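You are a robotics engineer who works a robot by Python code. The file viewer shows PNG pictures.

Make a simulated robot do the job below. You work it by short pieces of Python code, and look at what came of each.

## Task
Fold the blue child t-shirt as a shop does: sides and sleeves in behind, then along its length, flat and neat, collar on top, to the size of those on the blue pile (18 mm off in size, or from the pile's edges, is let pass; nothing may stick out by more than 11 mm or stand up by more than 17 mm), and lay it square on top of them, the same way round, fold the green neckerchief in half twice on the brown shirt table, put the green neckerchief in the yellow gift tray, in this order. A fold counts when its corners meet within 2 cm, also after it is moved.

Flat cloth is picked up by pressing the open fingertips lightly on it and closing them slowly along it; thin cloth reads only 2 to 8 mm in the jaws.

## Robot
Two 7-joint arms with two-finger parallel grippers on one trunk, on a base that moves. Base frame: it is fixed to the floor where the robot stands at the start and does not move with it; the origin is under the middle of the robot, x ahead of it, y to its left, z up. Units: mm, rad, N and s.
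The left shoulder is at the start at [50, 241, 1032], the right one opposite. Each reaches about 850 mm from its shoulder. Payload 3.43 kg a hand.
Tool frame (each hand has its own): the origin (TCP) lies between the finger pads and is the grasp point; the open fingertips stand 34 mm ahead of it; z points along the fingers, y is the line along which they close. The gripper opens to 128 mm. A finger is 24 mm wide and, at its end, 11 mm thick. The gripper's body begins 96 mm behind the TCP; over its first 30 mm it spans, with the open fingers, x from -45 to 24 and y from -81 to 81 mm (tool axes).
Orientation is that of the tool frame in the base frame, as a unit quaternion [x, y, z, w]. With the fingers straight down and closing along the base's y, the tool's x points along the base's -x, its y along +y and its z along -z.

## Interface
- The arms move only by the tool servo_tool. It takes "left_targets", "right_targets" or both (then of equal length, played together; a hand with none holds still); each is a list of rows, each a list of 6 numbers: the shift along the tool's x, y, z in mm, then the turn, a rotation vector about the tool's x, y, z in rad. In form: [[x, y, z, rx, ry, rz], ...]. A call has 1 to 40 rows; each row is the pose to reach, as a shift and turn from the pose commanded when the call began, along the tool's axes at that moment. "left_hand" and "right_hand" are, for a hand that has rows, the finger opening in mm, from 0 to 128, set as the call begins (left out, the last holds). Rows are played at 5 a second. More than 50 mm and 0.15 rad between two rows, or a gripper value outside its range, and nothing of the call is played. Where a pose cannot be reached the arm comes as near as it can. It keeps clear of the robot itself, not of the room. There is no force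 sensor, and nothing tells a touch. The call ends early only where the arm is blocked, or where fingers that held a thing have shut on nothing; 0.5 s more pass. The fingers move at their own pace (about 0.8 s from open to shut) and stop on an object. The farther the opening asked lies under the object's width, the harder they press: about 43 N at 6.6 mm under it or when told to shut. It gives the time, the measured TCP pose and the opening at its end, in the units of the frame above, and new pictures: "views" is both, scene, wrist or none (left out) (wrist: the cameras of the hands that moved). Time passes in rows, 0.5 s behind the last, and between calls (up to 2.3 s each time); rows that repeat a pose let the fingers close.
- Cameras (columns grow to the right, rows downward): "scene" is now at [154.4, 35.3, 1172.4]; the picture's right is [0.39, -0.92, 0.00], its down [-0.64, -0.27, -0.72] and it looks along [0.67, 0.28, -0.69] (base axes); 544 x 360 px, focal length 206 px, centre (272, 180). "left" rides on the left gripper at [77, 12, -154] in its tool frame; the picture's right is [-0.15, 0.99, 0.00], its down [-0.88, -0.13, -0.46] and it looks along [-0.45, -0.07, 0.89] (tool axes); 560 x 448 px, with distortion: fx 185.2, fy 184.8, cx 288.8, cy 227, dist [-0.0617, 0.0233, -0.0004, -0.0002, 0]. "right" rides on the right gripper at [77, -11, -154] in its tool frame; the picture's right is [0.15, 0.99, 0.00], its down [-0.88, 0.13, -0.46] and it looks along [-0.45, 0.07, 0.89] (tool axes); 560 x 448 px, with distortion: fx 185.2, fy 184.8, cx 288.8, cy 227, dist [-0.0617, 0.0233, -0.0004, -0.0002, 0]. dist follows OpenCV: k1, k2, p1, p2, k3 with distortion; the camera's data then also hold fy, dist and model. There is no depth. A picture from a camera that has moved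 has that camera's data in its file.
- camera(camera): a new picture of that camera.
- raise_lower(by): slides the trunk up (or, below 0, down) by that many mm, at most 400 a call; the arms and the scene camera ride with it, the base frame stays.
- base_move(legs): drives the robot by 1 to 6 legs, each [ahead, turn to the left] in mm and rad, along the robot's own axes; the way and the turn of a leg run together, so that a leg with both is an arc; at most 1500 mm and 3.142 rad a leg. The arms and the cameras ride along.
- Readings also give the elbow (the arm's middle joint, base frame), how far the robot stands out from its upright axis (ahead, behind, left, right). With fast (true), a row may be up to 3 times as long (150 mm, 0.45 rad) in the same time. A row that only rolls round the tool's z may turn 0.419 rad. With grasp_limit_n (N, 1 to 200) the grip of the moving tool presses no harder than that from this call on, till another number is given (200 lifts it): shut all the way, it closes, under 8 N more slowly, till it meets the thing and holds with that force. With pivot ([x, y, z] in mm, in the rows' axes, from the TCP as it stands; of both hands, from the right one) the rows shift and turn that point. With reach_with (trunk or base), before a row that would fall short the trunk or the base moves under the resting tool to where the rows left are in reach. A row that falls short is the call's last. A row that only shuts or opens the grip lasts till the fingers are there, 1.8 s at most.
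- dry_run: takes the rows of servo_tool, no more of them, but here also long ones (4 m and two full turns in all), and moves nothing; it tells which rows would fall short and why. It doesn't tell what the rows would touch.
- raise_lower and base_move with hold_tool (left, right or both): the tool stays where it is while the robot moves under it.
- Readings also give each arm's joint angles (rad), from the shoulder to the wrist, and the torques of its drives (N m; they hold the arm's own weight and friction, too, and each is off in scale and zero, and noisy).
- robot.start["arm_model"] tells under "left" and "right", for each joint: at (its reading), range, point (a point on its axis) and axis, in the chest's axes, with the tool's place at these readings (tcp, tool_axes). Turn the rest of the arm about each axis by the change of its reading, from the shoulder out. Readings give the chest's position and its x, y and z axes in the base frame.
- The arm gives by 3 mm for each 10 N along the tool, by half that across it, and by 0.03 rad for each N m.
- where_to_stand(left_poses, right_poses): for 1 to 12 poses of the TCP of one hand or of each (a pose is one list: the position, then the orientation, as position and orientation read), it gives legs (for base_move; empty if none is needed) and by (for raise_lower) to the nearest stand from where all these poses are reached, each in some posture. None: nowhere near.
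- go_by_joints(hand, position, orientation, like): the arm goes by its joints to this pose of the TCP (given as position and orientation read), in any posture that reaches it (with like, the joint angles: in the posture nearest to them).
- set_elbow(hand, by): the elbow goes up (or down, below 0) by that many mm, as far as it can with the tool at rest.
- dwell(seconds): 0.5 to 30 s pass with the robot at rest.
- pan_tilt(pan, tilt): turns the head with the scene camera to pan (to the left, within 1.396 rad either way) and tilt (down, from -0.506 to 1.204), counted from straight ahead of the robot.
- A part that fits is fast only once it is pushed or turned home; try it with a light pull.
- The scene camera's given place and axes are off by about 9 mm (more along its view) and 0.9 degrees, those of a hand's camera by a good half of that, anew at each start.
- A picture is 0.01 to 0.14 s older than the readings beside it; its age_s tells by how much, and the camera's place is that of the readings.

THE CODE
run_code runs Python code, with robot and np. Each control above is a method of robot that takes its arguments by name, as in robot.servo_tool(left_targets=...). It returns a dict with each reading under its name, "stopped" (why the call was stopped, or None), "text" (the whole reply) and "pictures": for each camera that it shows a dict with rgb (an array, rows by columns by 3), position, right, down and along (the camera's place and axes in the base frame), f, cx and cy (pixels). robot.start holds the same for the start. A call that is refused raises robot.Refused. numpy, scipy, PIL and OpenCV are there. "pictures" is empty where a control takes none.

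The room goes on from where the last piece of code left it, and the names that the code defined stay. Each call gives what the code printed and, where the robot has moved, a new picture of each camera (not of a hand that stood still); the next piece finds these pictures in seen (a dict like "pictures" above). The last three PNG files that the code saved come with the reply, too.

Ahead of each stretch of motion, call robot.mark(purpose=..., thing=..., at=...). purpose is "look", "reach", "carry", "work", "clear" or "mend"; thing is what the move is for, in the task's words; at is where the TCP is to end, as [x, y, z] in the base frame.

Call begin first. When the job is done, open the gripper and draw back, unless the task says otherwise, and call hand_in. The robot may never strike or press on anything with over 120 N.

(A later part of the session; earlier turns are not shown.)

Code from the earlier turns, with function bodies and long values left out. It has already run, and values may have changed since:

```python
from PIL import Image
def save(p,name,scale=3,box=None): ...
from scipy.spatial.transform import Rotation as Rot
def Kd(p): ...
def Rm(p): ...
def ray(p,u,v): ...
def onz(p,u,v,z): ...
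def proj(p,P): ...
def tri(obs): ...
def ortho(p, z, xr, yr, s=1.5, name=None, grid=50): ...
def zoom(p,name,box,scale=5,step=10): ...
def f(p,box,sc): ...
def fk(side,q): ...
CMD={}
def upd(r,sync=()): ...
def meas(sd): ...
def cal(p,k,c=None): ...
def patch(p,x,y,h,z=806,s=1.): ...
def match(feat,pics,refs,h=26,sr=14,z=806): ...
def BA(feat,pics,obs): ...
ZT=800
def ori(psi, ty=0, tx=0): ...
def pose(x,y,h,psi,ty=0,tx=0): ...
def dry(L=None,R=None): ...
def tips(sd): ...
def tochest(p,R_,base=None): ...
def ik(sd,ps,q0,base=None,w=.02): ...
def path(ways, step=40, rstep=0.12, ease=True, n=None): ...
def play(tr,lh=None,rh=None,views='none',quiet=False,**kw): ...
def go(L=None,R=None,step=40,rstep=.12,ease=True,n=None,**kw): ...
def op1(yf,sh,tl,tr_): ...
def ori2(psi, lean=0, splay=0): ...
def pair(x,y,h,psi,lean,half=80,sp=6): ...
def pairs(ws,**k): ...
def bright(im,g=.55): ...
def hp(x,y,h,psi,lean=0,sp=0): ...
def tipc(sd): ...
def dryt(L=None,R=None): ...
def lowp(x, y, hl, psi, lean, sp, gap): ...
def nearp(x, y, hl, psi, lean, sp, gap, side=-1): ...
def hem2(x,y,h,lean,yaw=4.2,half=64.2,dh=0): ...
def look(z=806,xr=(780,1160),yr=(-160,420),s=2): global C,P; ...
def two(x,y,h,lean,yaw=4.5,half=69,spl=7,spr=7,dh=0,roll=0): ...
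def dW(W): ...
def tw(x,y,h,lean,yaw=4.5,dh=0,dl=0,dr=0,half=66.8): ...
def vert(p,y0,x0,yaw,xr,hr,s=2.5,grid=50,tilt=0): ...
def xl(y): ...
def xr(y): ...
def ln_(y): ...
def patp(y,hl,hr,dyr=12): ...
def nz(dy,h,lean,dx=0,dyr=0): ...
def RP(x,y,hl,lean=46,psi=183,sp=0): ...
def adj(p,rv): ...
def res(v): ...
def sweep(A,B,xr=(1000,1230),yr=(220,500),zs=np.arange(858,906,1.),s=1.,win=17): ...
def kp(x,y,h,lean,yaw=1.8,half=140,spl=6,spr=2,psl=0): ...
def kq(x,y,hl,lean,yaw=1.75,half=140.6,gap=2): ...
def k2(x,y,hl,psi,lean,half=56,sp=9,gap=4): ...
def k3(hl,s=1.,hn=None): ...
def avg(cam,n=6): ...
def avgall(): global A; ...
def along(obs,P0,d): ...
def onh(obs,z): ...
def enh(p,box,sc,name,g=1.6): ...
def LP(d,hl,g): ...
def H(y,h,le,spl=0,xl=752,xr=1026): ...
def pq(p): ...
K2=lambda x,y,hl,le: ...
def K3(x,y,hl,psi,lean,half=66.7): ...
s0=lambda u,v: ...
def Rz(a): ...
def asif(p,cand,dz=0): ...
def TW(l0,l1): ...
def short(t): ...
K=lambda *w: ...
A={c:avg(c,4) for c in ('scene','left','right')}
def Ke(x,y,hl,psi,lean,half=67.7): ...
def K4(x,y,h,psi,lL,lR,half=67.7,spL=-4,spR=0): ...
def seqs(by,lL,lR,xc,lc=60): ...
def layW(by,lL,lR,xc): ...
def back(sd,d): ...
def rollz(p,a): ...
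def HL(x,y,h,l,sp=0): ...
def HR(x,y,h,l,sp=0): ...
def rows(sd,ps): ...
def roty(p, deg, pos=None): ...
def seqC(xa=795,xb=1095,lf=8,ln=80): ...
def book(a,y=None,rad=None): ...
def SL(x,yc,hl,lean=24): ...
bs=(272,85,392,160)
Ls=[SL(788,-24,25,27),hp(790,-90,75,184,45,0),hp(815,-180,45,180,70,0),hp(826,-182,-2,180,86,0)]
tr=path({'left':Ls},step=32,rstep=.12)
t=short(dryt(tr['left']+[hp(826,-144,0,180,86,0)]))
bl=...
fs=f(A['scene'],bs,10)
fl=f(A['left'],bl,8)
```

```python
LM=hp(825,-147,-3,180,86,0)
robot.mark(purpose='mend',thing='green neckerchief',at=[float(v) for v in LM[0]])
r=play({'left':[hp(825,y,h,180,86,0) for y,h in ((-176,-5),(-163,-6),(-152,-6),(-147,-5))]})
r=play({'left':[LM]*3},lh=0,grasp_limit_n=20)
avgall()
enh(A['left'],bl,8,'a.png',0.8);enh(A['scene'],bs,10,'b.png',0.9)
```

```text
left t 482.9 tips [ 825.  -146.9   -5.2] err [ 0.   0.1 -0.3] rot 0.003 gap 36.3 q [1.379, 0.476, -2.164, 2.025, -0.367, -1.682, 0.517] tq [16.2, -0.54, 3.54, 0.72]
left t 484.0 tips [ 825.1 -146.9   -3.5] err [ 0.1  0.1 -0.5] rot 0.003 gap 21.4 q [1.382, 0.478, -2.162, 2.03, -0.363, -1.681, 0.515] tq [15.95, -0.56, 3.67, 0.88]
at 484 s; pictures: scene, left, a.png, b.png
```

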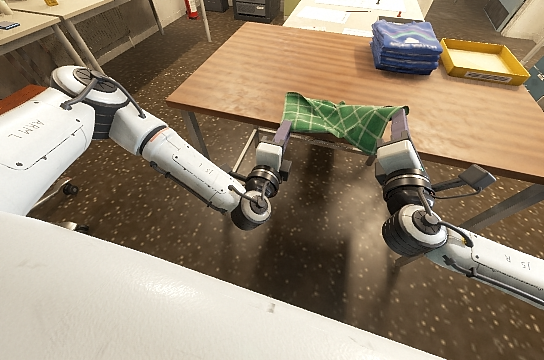

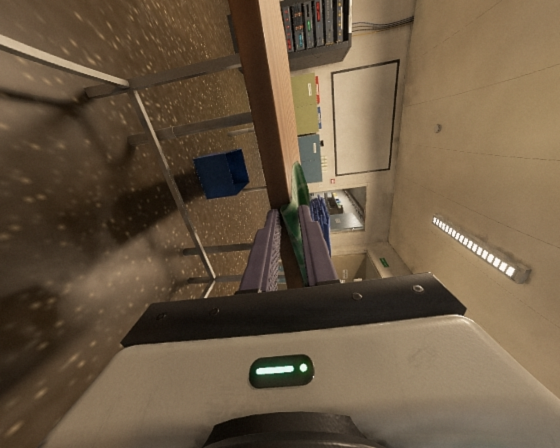

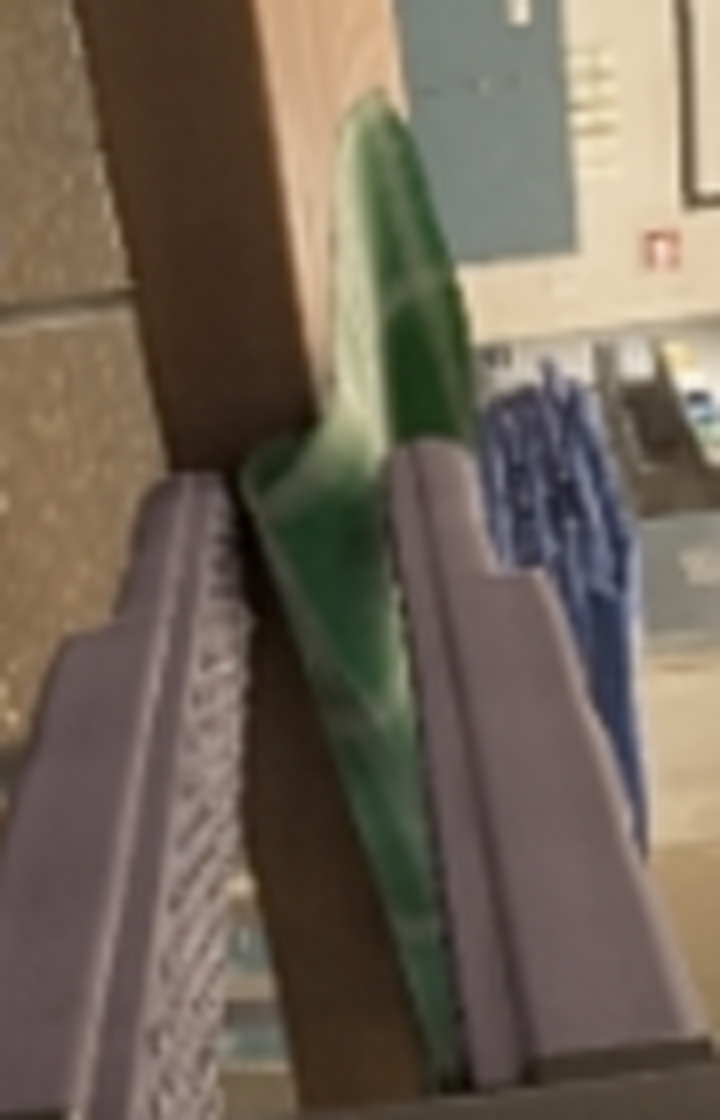

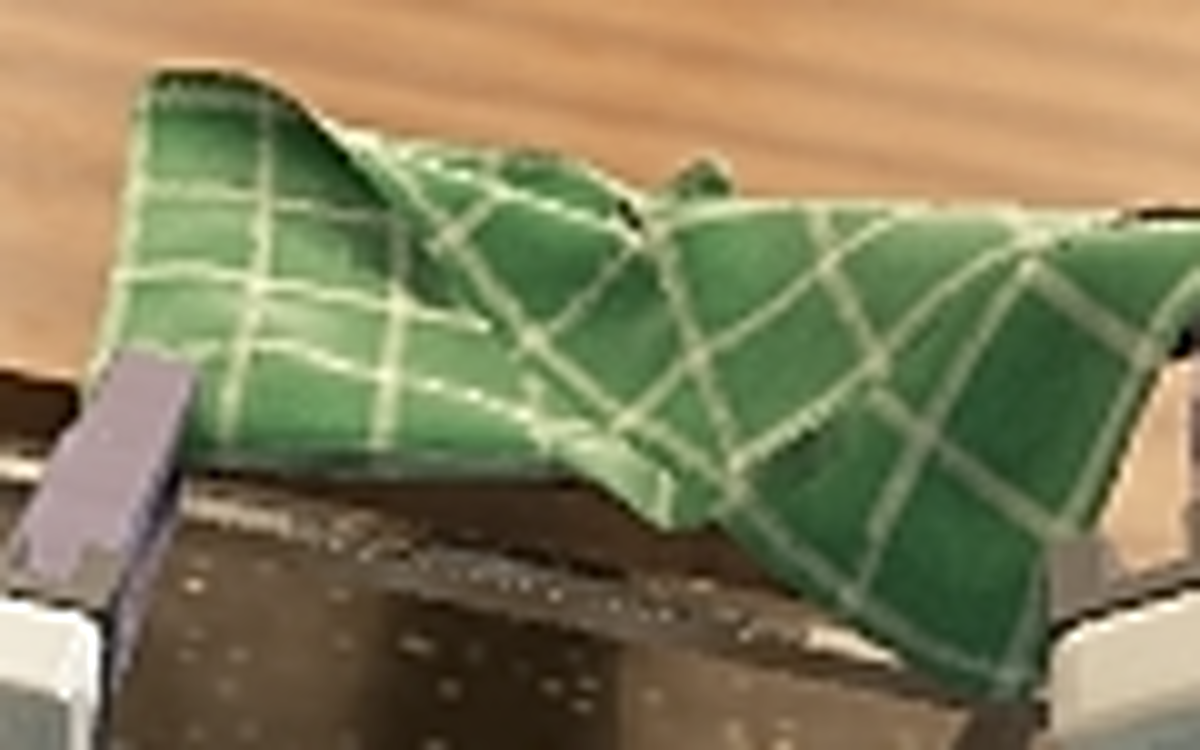

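```python
r=robot.camera(camera='left');print(r.get('left_finger_gap'),r.get('t'))
avgall()
enh(A['left'],bl,8,'a.png',0.8);enh(A['scene'],bs,10,'b.png',0.9)
```

```text
None None
at 484 s; pictures: a.png, b.png
```

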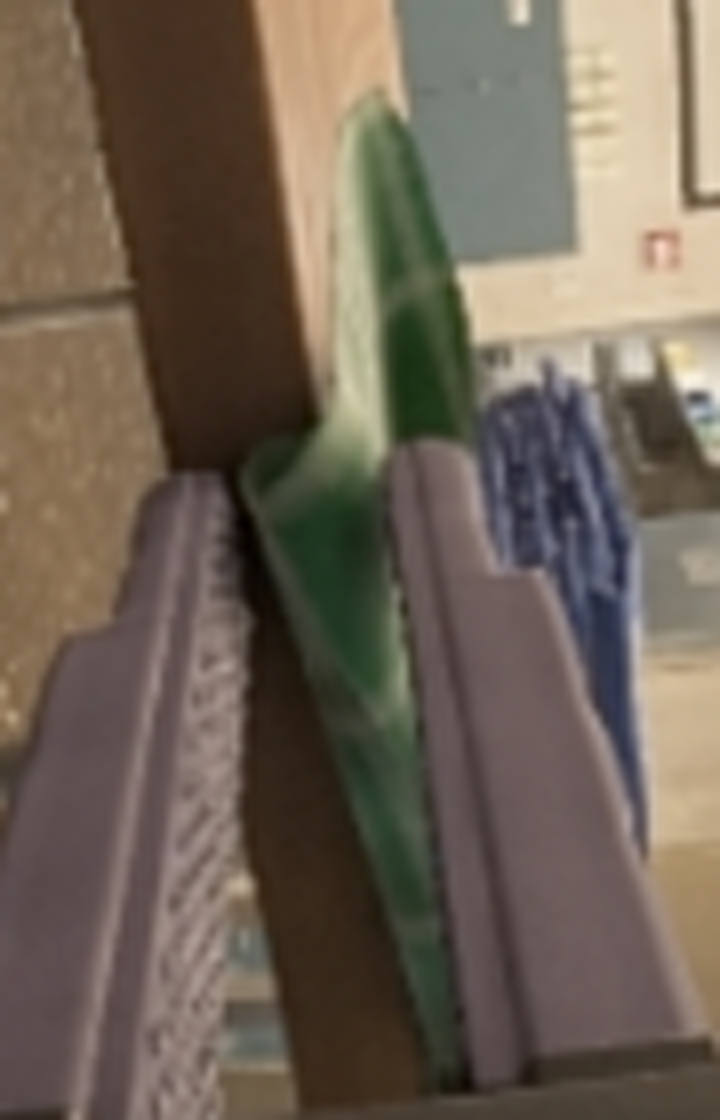

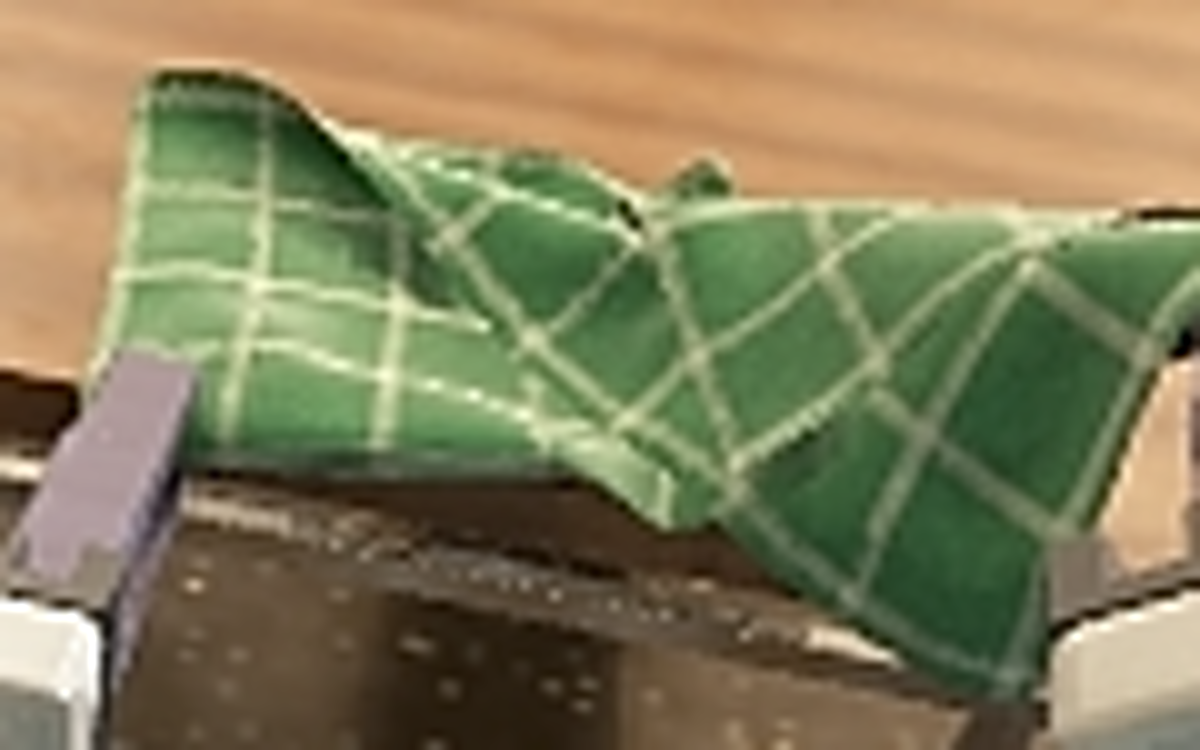

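```python
r=play({'left':[LM]*3})
avgall()
enh(A['left'],bl,8,'a.png',0.8);enh(A['scene'],bs,10,'b.png',0.9)
```

```text
left t 485.0 tips [ 825.2 -148.1   -1.5] err [ 0.2 -1.1  1.3] rot 0.005 gap 2.0 q [1.382, 0.478, -2.162, 2.033, -0.367, -1.686, 0.513] tq [15.03, -0.73, 3.07, 0.55]
at 485 s; pictures: scene, left, a.png, b.png
```

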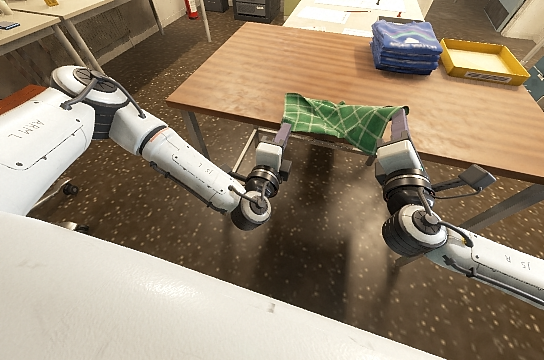

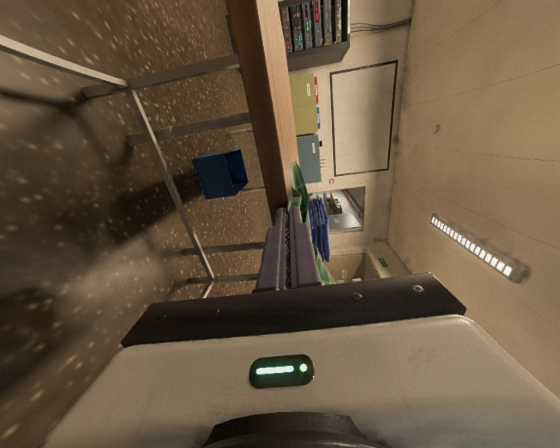

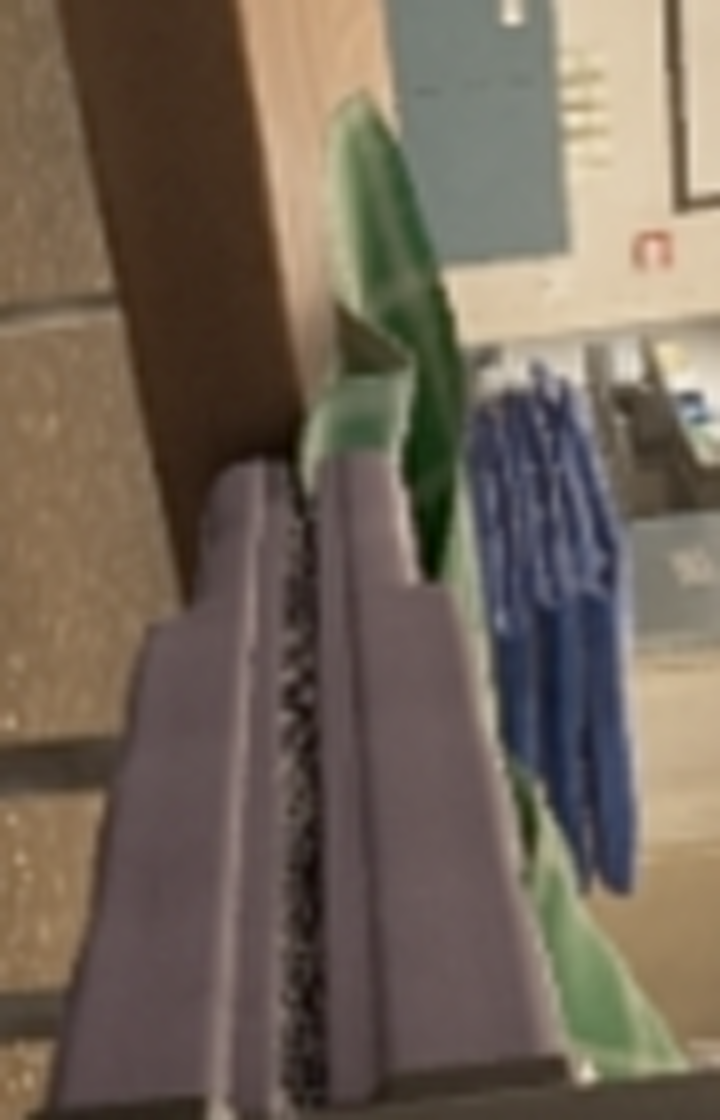

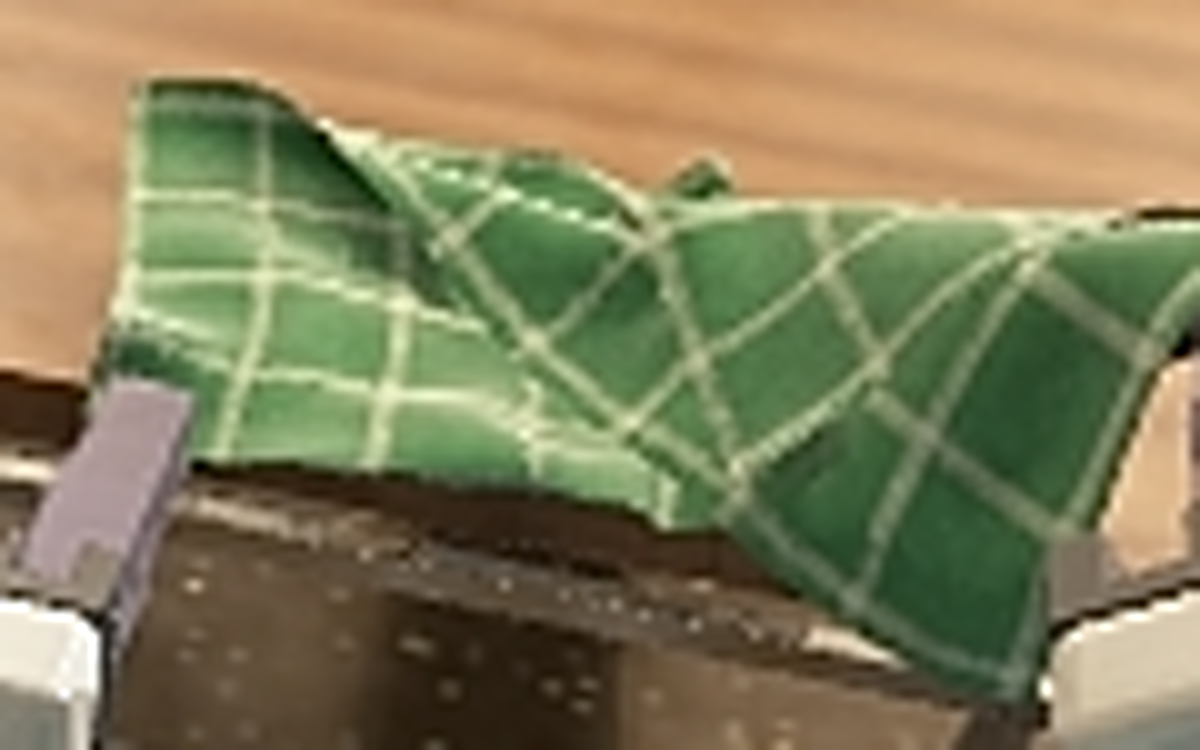

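```python
Ls=[HL(822,-146,55,78),HL(817,-100,160,60),HL(815,-20,225,50)]
Rs=[roty(hp(812,-151,8,180,80,0),160,(1095,-137,95)),HR(1105,-100,165,60),HR(1107,-20,225,50)]
Rs[0]=(lambda p:(p[0],p[1]))(rollz(HR(1095,-137,95,78),-np.radians(20)))
tr=path({'left':Ls,'right':Rs},step=26,rstep=.12)
t=short(dryt(tr['left']+[HL(815,25,155,50)],tr['right']+[HR(1107,25,155,50)]));print(t,len(tr['left']))
print([round(np.linalg.norm((a[0]+34*a[1][:,2])-(b[0]+34*b[1][:,2]))) for a,b in zip(tr['left'],tr['right'])])
if t=='OK':
    robot.mark(purpose='mend',thing='green neckerchief',at=[float(v) for v in Ls[-1][0]])
    r=play(tr)
    r=robot.dwell(seconds=.6)
    avgall()
    save(A['scene'],'a.png',5,(220,0,440,150));save(A['left'],'b.png',2);save(A['right'],'c.png',2)
```

```text
OK 15
[259, 263, 268, 273, 277, 279, 282, 284, 286, 288, 289, 290, 291, 292, 292]
left t 488.6 tips [816.  -20.7 224.9] err [ 0.9 -0.8 -0.2] rot 0.005 gap 2.0 q [1.951, 0.457, -1.597, 1.443, 1.148, -1.279, -0.515] tq [19.58, -0.39, 4.18, -1.38]
right t 488.6 tips [1107.7  -19.8  224. ] err [ 0.6  0.2 -1. ] rot 0.004 gap 2.3 q [1.459, 0.412, -0.824, 1.484, 0.688, -1.637, -0.883] tq [13.09, 0.6, 6.94, 1.9]
at 490 s; pictures: scene, right, left, a.png, b.png, c.png
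```

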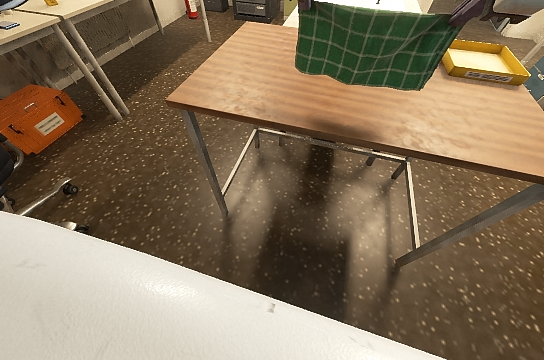

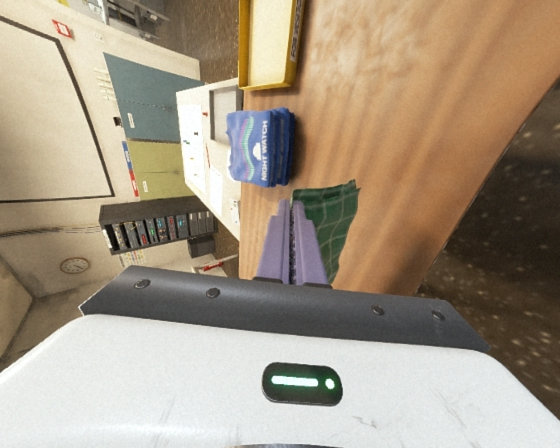

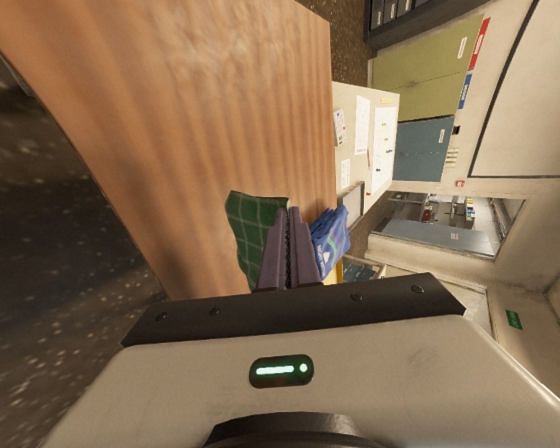

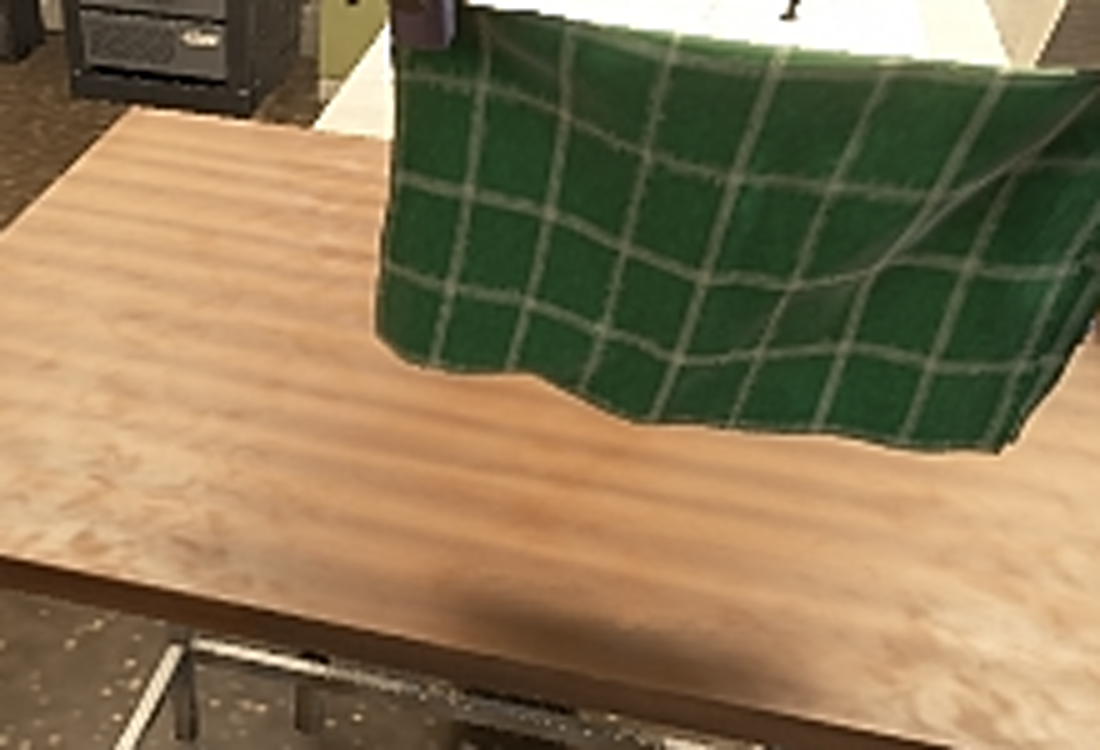

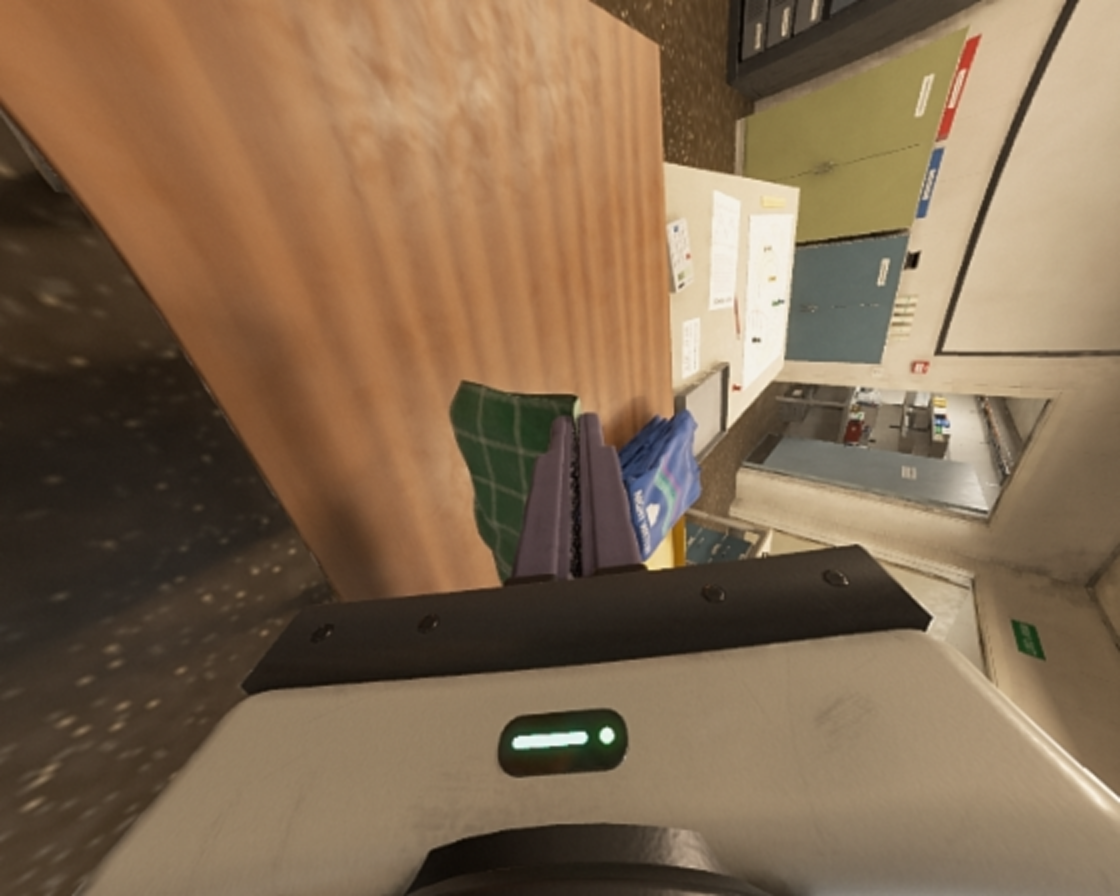

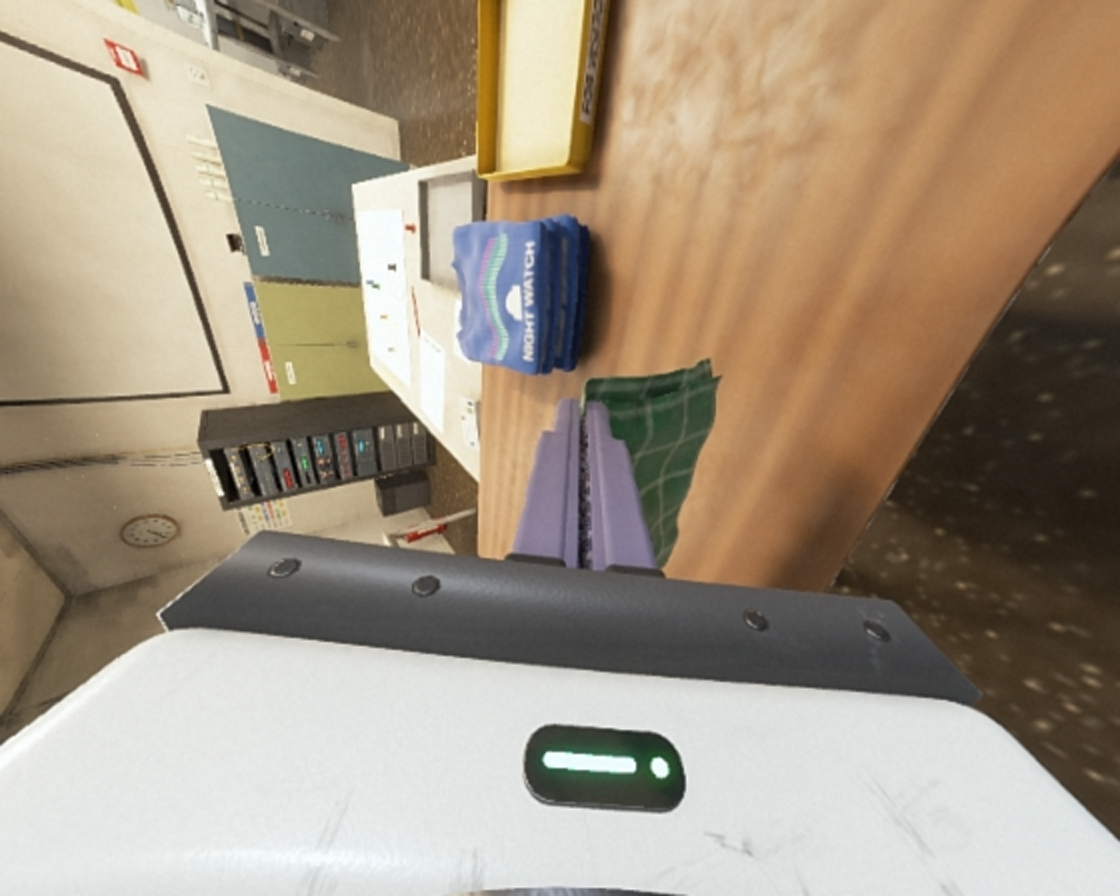

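```python
W=[(15,190,50),(25,158,50),(2,140,54),(-45,116,60),(-95,74,70),(-130,34,80),(-146,15,86),(-150,4,87)]
Ls=[HL(813,*w) for w in W];Rs=[HR(1110,*w) for w in W]
tr=path({'left':Ls,'right':Rs},step=18,rstep=.1)
t=short(dryt(tr['left'],tr['right']));print(t,len(tr['left']))
if t=='OK':
    robot.mark(purpose='mend',thing='green neckerchief',at=[float(v) for v in Ls[-1][0]])
    r=play(tr)
    avgall()
    Image.fromarray(ortho(A['scene'],ZT+3,(770,1150),(-200,40),3,None,20)).save('a.png')
    save(A['scene'],'b.png',8,(265,75,420,165))
```

```text
OK 21
left t 494.8 tips [ 813.9 -150.     3. ] err [ 0.8 -0.  -1. ] rot 0.004 gap 2.0 q [1.346, 0.546, -2.122, 2.063, -0.431, -1.662, 0.468] tq [16.24, 0.24, 3.61, 0.83]
right t 494.8 tips [1109.4 -150.2    3.4] err [-0.5 -0.2 -0.6] rot 0.005 gap 2.0 q [0.478, 0.768, -1.134, 2.119, -0.757, -1.164, -0.044] tq [7.64, 2.86, 6.87, 4.01]
at 495 s; pictures: scene, right, left, a.png, b.png
```

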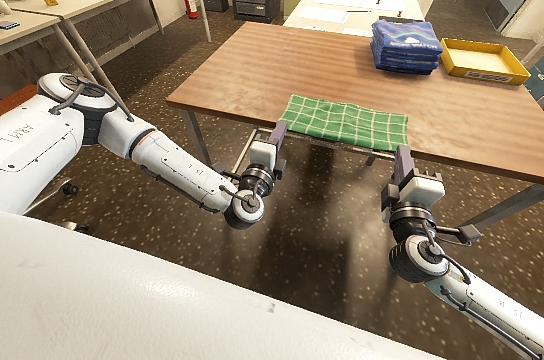

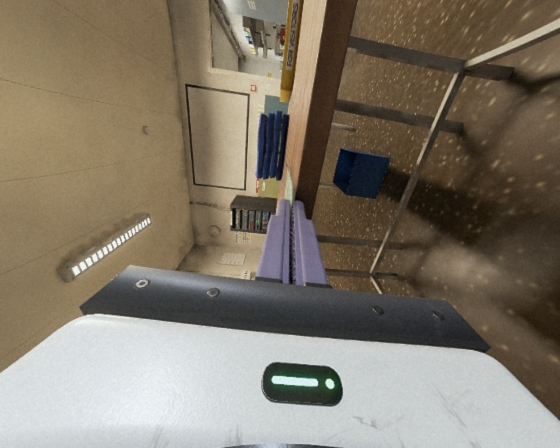

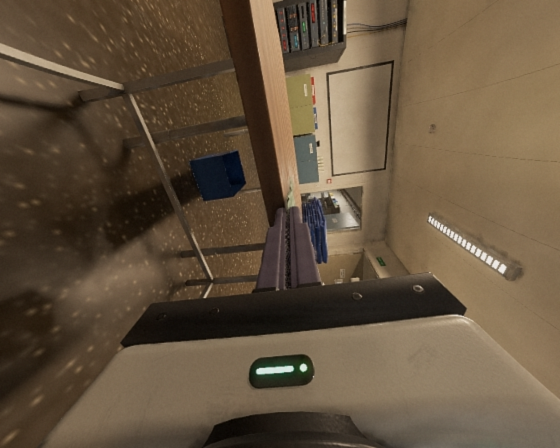

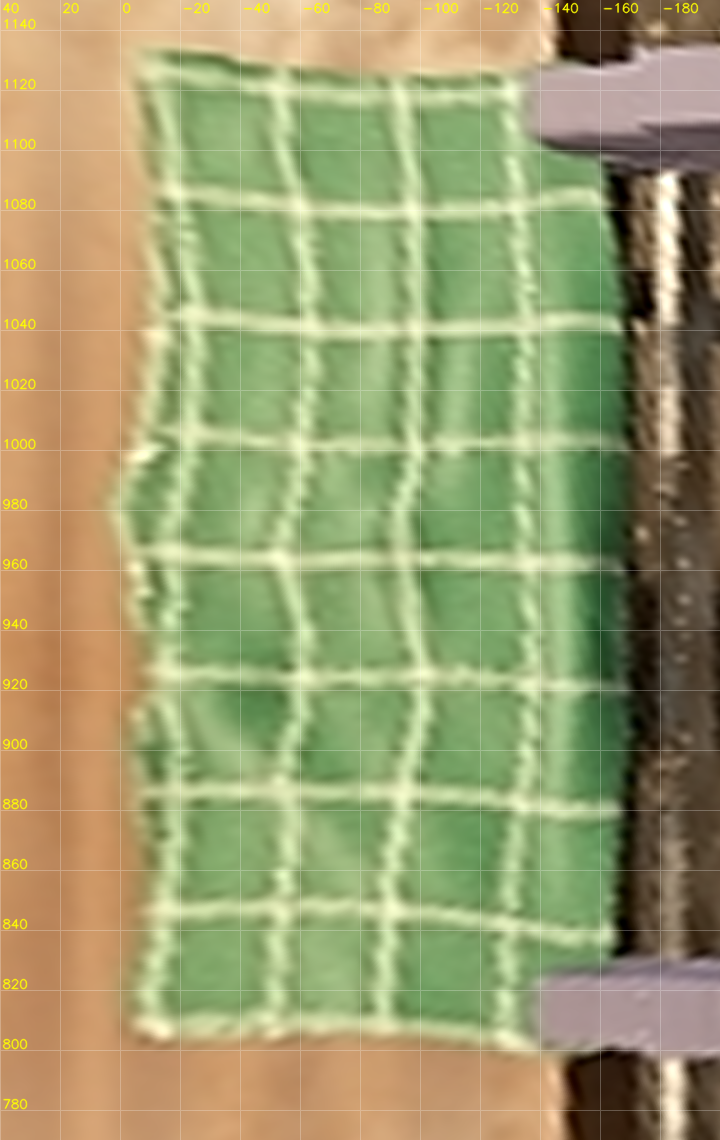

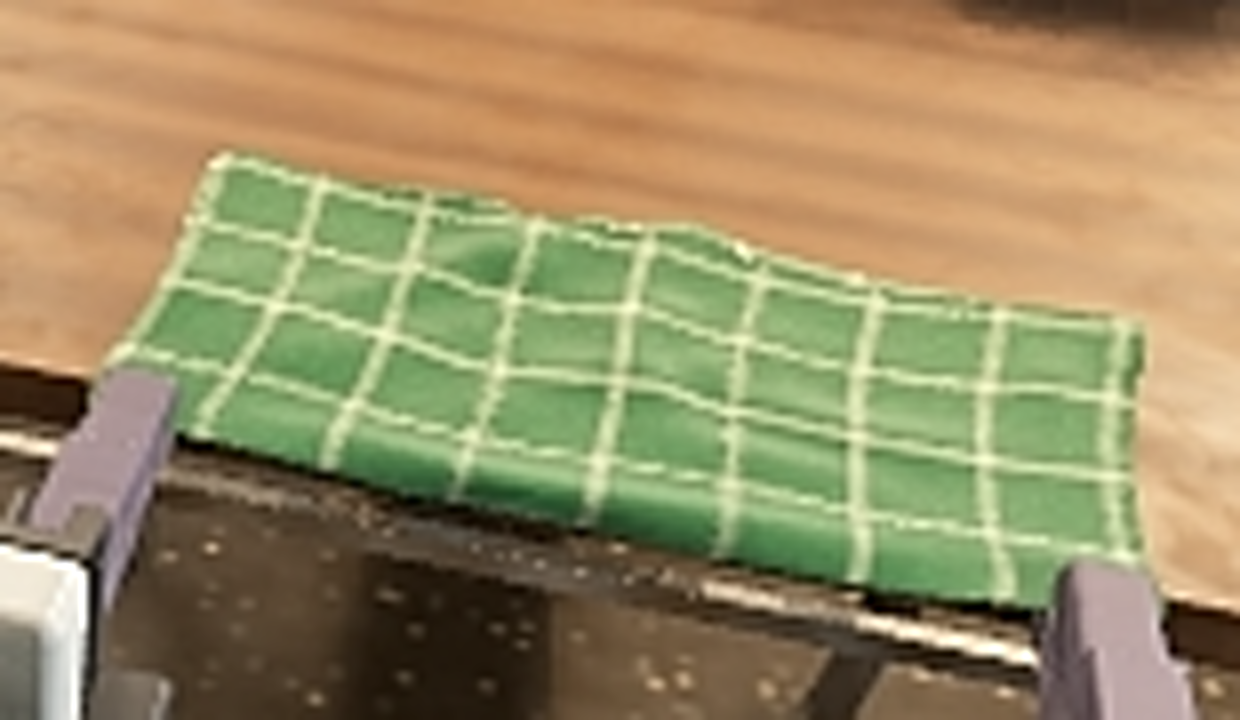

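```python
R0p=CMD['right'];Cc=np.array([962.5,-165,ZT+4.])
def flip(th,beta=48,slack=6,hend=16,yend=3.):
    s=np.sin(np.radians(th));u=th/180
    Q=Rot.from_euler('x',-beta*s,degrees=True).as_matrix()@Rot.from_euler('y',-th,degrees=True).as_matrix()
    tp0=R0p[0]+34*R0p[1][:,2]-np.array([slack*min(1,2*s),0,0])
    tp=Cc+Q@(tp0-Cc)+np.array([0,yend*u,(hend-4)*u])
    R_=Q@R0p[1]
    return tp-34*R_[:,2],R_
Rs=[flip(t_) for t_ in (8,20,40,60,80,100,120,140,158,170)]+[hp(815.5,-147,17,180,88,0)]
print([np.round(p[0]+34*p[1][:,2]-[0,0,ZT]).tolist() for p in Rs])
trR=path({'right':Rs},step=20,rstep=.135)['right'];n=len(trR)
Lw=path({'left':[HL(812,-182,0,87),HL(740,-200,5,86),HL(655,-195,15,84)]},step=22)['left']
trL=[CMD['left']]*4+Lw;trL+= [trL[-1]]*(n-len(trL))
print(n,len(Lw),short(dryt(trL,trR)))
```

```text
[[1107.0, -148.0, 23.0], [1097.0, -136.0, 48.0], [1071.0, -105.0, 77.0], [1033.0, -71.0, 90.0], [987.0, -51.0, 93.0], [938.0, -51.0, 94.0], [892.0, -70.0, 94.0], [854.0, -103.0, 84.0], [830.0, -132.0, 61.0], [819.0, -144.0, 38.0], [816.0, -147.0, 17.0]]
28 10 OK
at 495 s; pictures: scene
```

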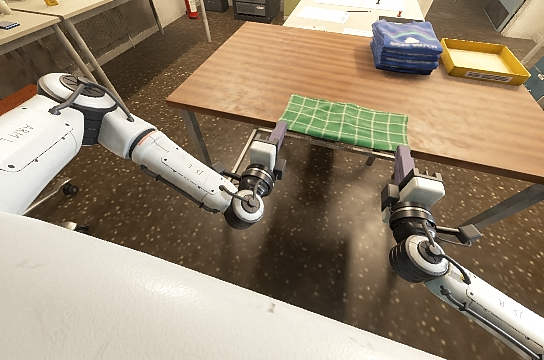

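```python
robot.mark(purpose='work',thing='green neckerchief',at=[float(v) for v in trR[-1][0]])
r=play({'left':trL,'right':trR},lh=26,grasp_limit_n=None) if False else play({'left':trL,'right':trR},lh=26)
avgall()
Image.fromarray(ortho(A['scene'],ZT+3,(760,1040),(-200,40),3,None,20)).save('a.png')
save(A['right'],'b.png',6,(230,130,370,290));save(A['left'],'c.png',5,(220,170,380,310))
```

```text
left t 501.5 tips [ 655.3 -195.2   14.8] err [ 0.2 -0.2 -0.2] rot 0.004 gap 26.1 q [1.332, 1.23, -2.129, 2.323, -0.693, -1.264, 0.469] tq [10.01, 0.18, 3.3, 1.66]
right t 501.5 tips [ 815.8 -146.4   15.3] err [ 0.3  0.6 -1.6] rot 0.005 gap 2.0 q [1.452, -0.305, -2.155, 1.438, 0.098, -1.735, -2.567] tq [11.07, -0.36, 6.82, -0.48]
at 502 s; pictures: scene, right, left, a.png, b.png, c.png
```

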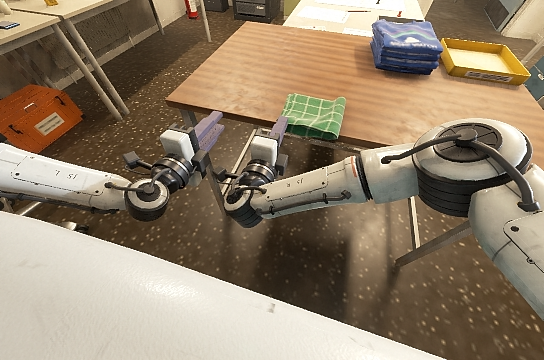

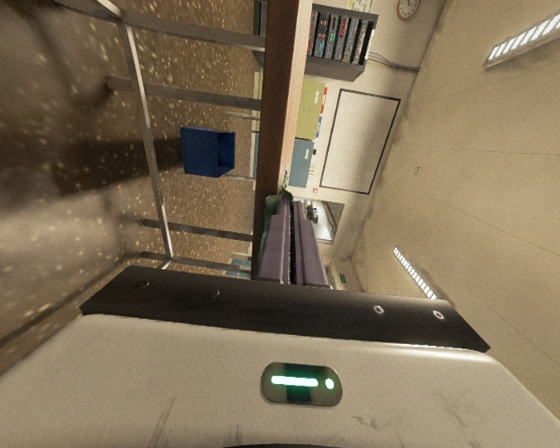

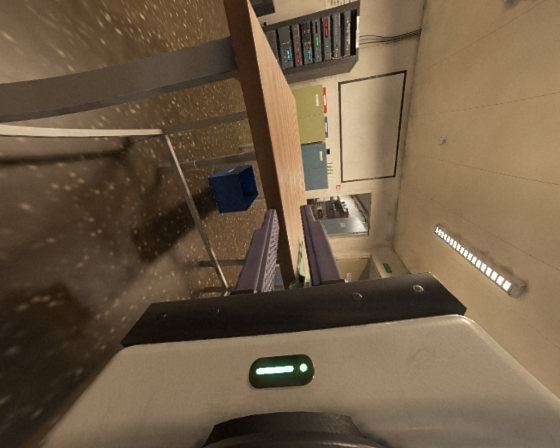

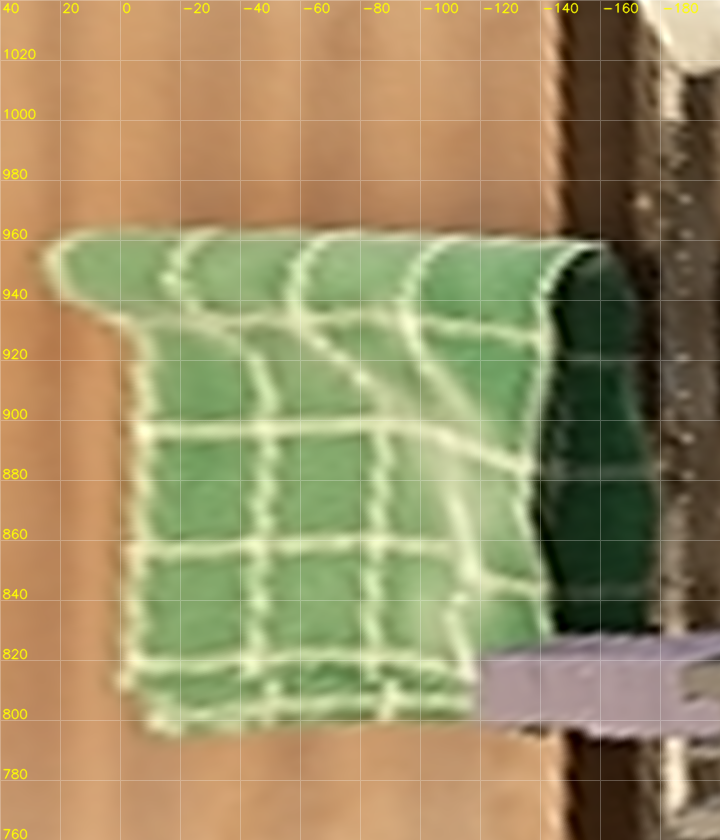

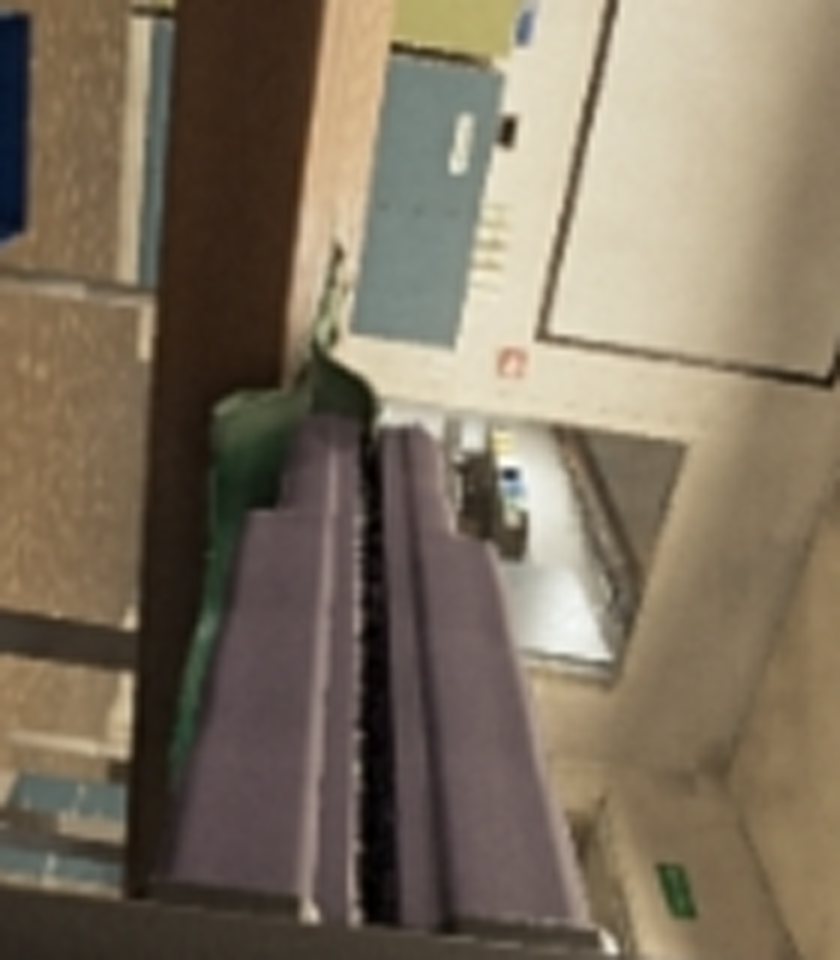

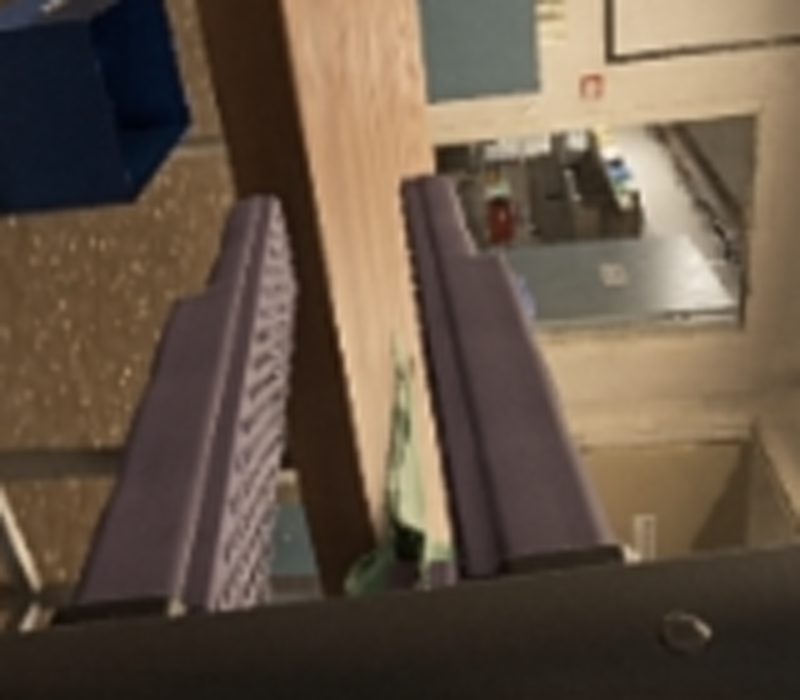

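```python
robot.mark(purpose='work',thing='green neckerchief',at=[810,-181,816])
r=play({'right':[hp(813,-147,17,180,88,0),hp(810,-147.5,17,180,88,0)]},quiet=True)
robot.mark(purpose='clear',thing='green neckerchief',at=[810,-224,815])
Pq=hp(810,-148.5,17,180,88,0)
r=play({'right':[Pq]*5+[hp(810,y,17,180,88,0) for y in (-155,-168,-182,-190)]},rh=22,grasp_limit_n=30)
avgall()
Image.fromarray(ortho(A['scene'],ZT+3,(760,1040),(-200,40),3,None,20)).save('a.png')
save(A['right'],'b.png',6,(230,130,370,290))
```

```text
right t 505.1 tips [ 810.6 -188.9   15.2] err [ 0.6  1.1 -1.7] rot 0.005 gap 22.2 q [1.344, -0.297, -2.079, 1.518, -0.026, -1.866, -2.663] tq [9.55, -1.82, 6.64, 0.16]
at 505 s; pictures: scene, right, a.png, b.png
```

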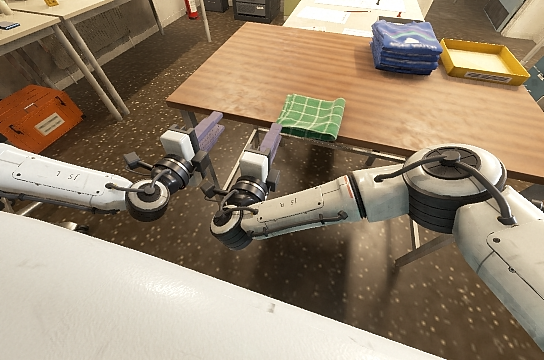

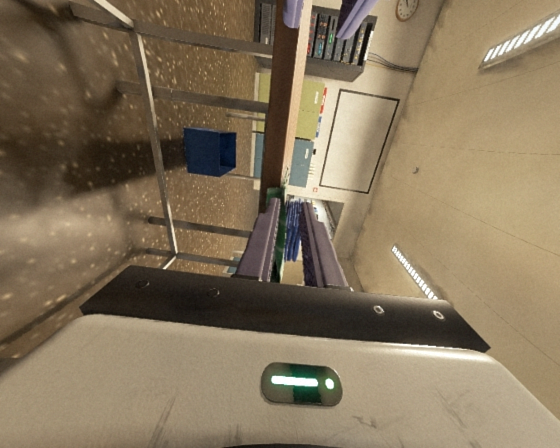

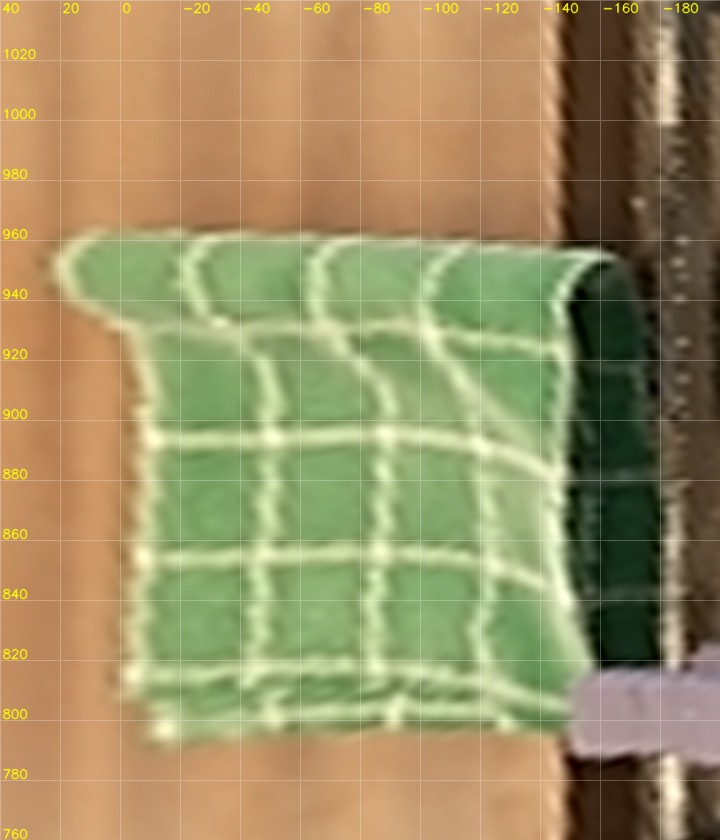

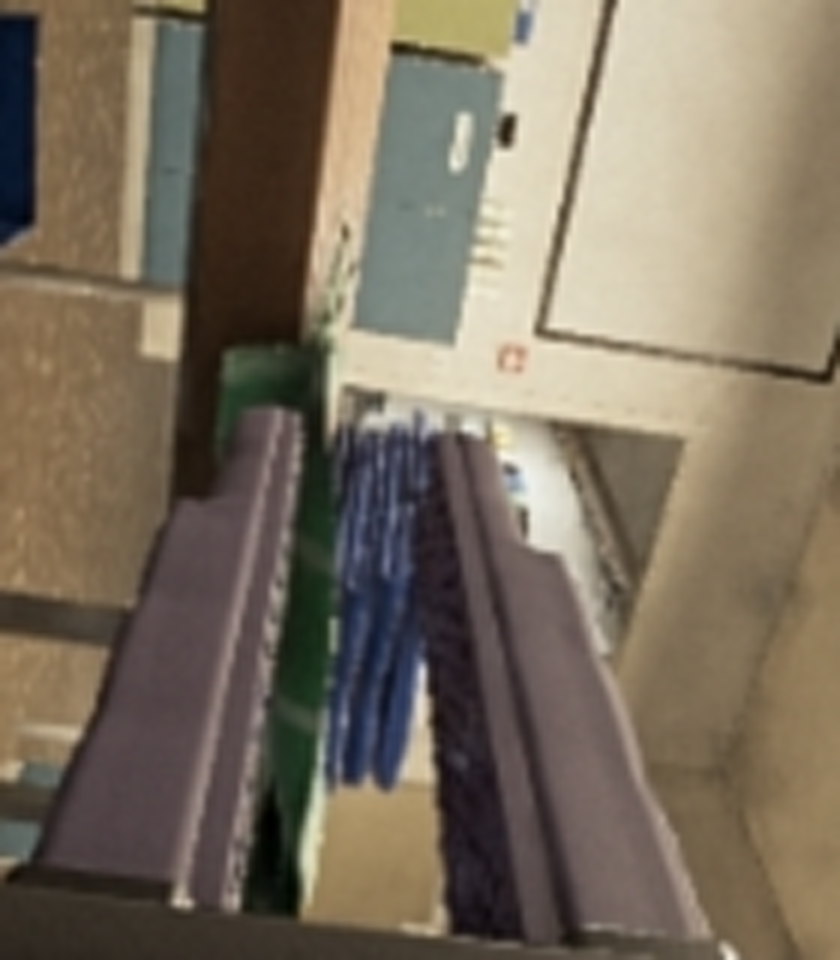

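```python
A={c:avg(c,10) for c in ('scene','left','right')}
bs=(274,86,352,148);br=(268,158,300,200);bl=(280,225,320,295)
enh(A['scene'],bs,15,'a.png',1.3);enh(A['right'],br,22,'b.png',1.2);enh(A['left'],bl,14,'c.png',1.2)
```

```text
at 505 s; pictures: a.png, b.png, c.png
```

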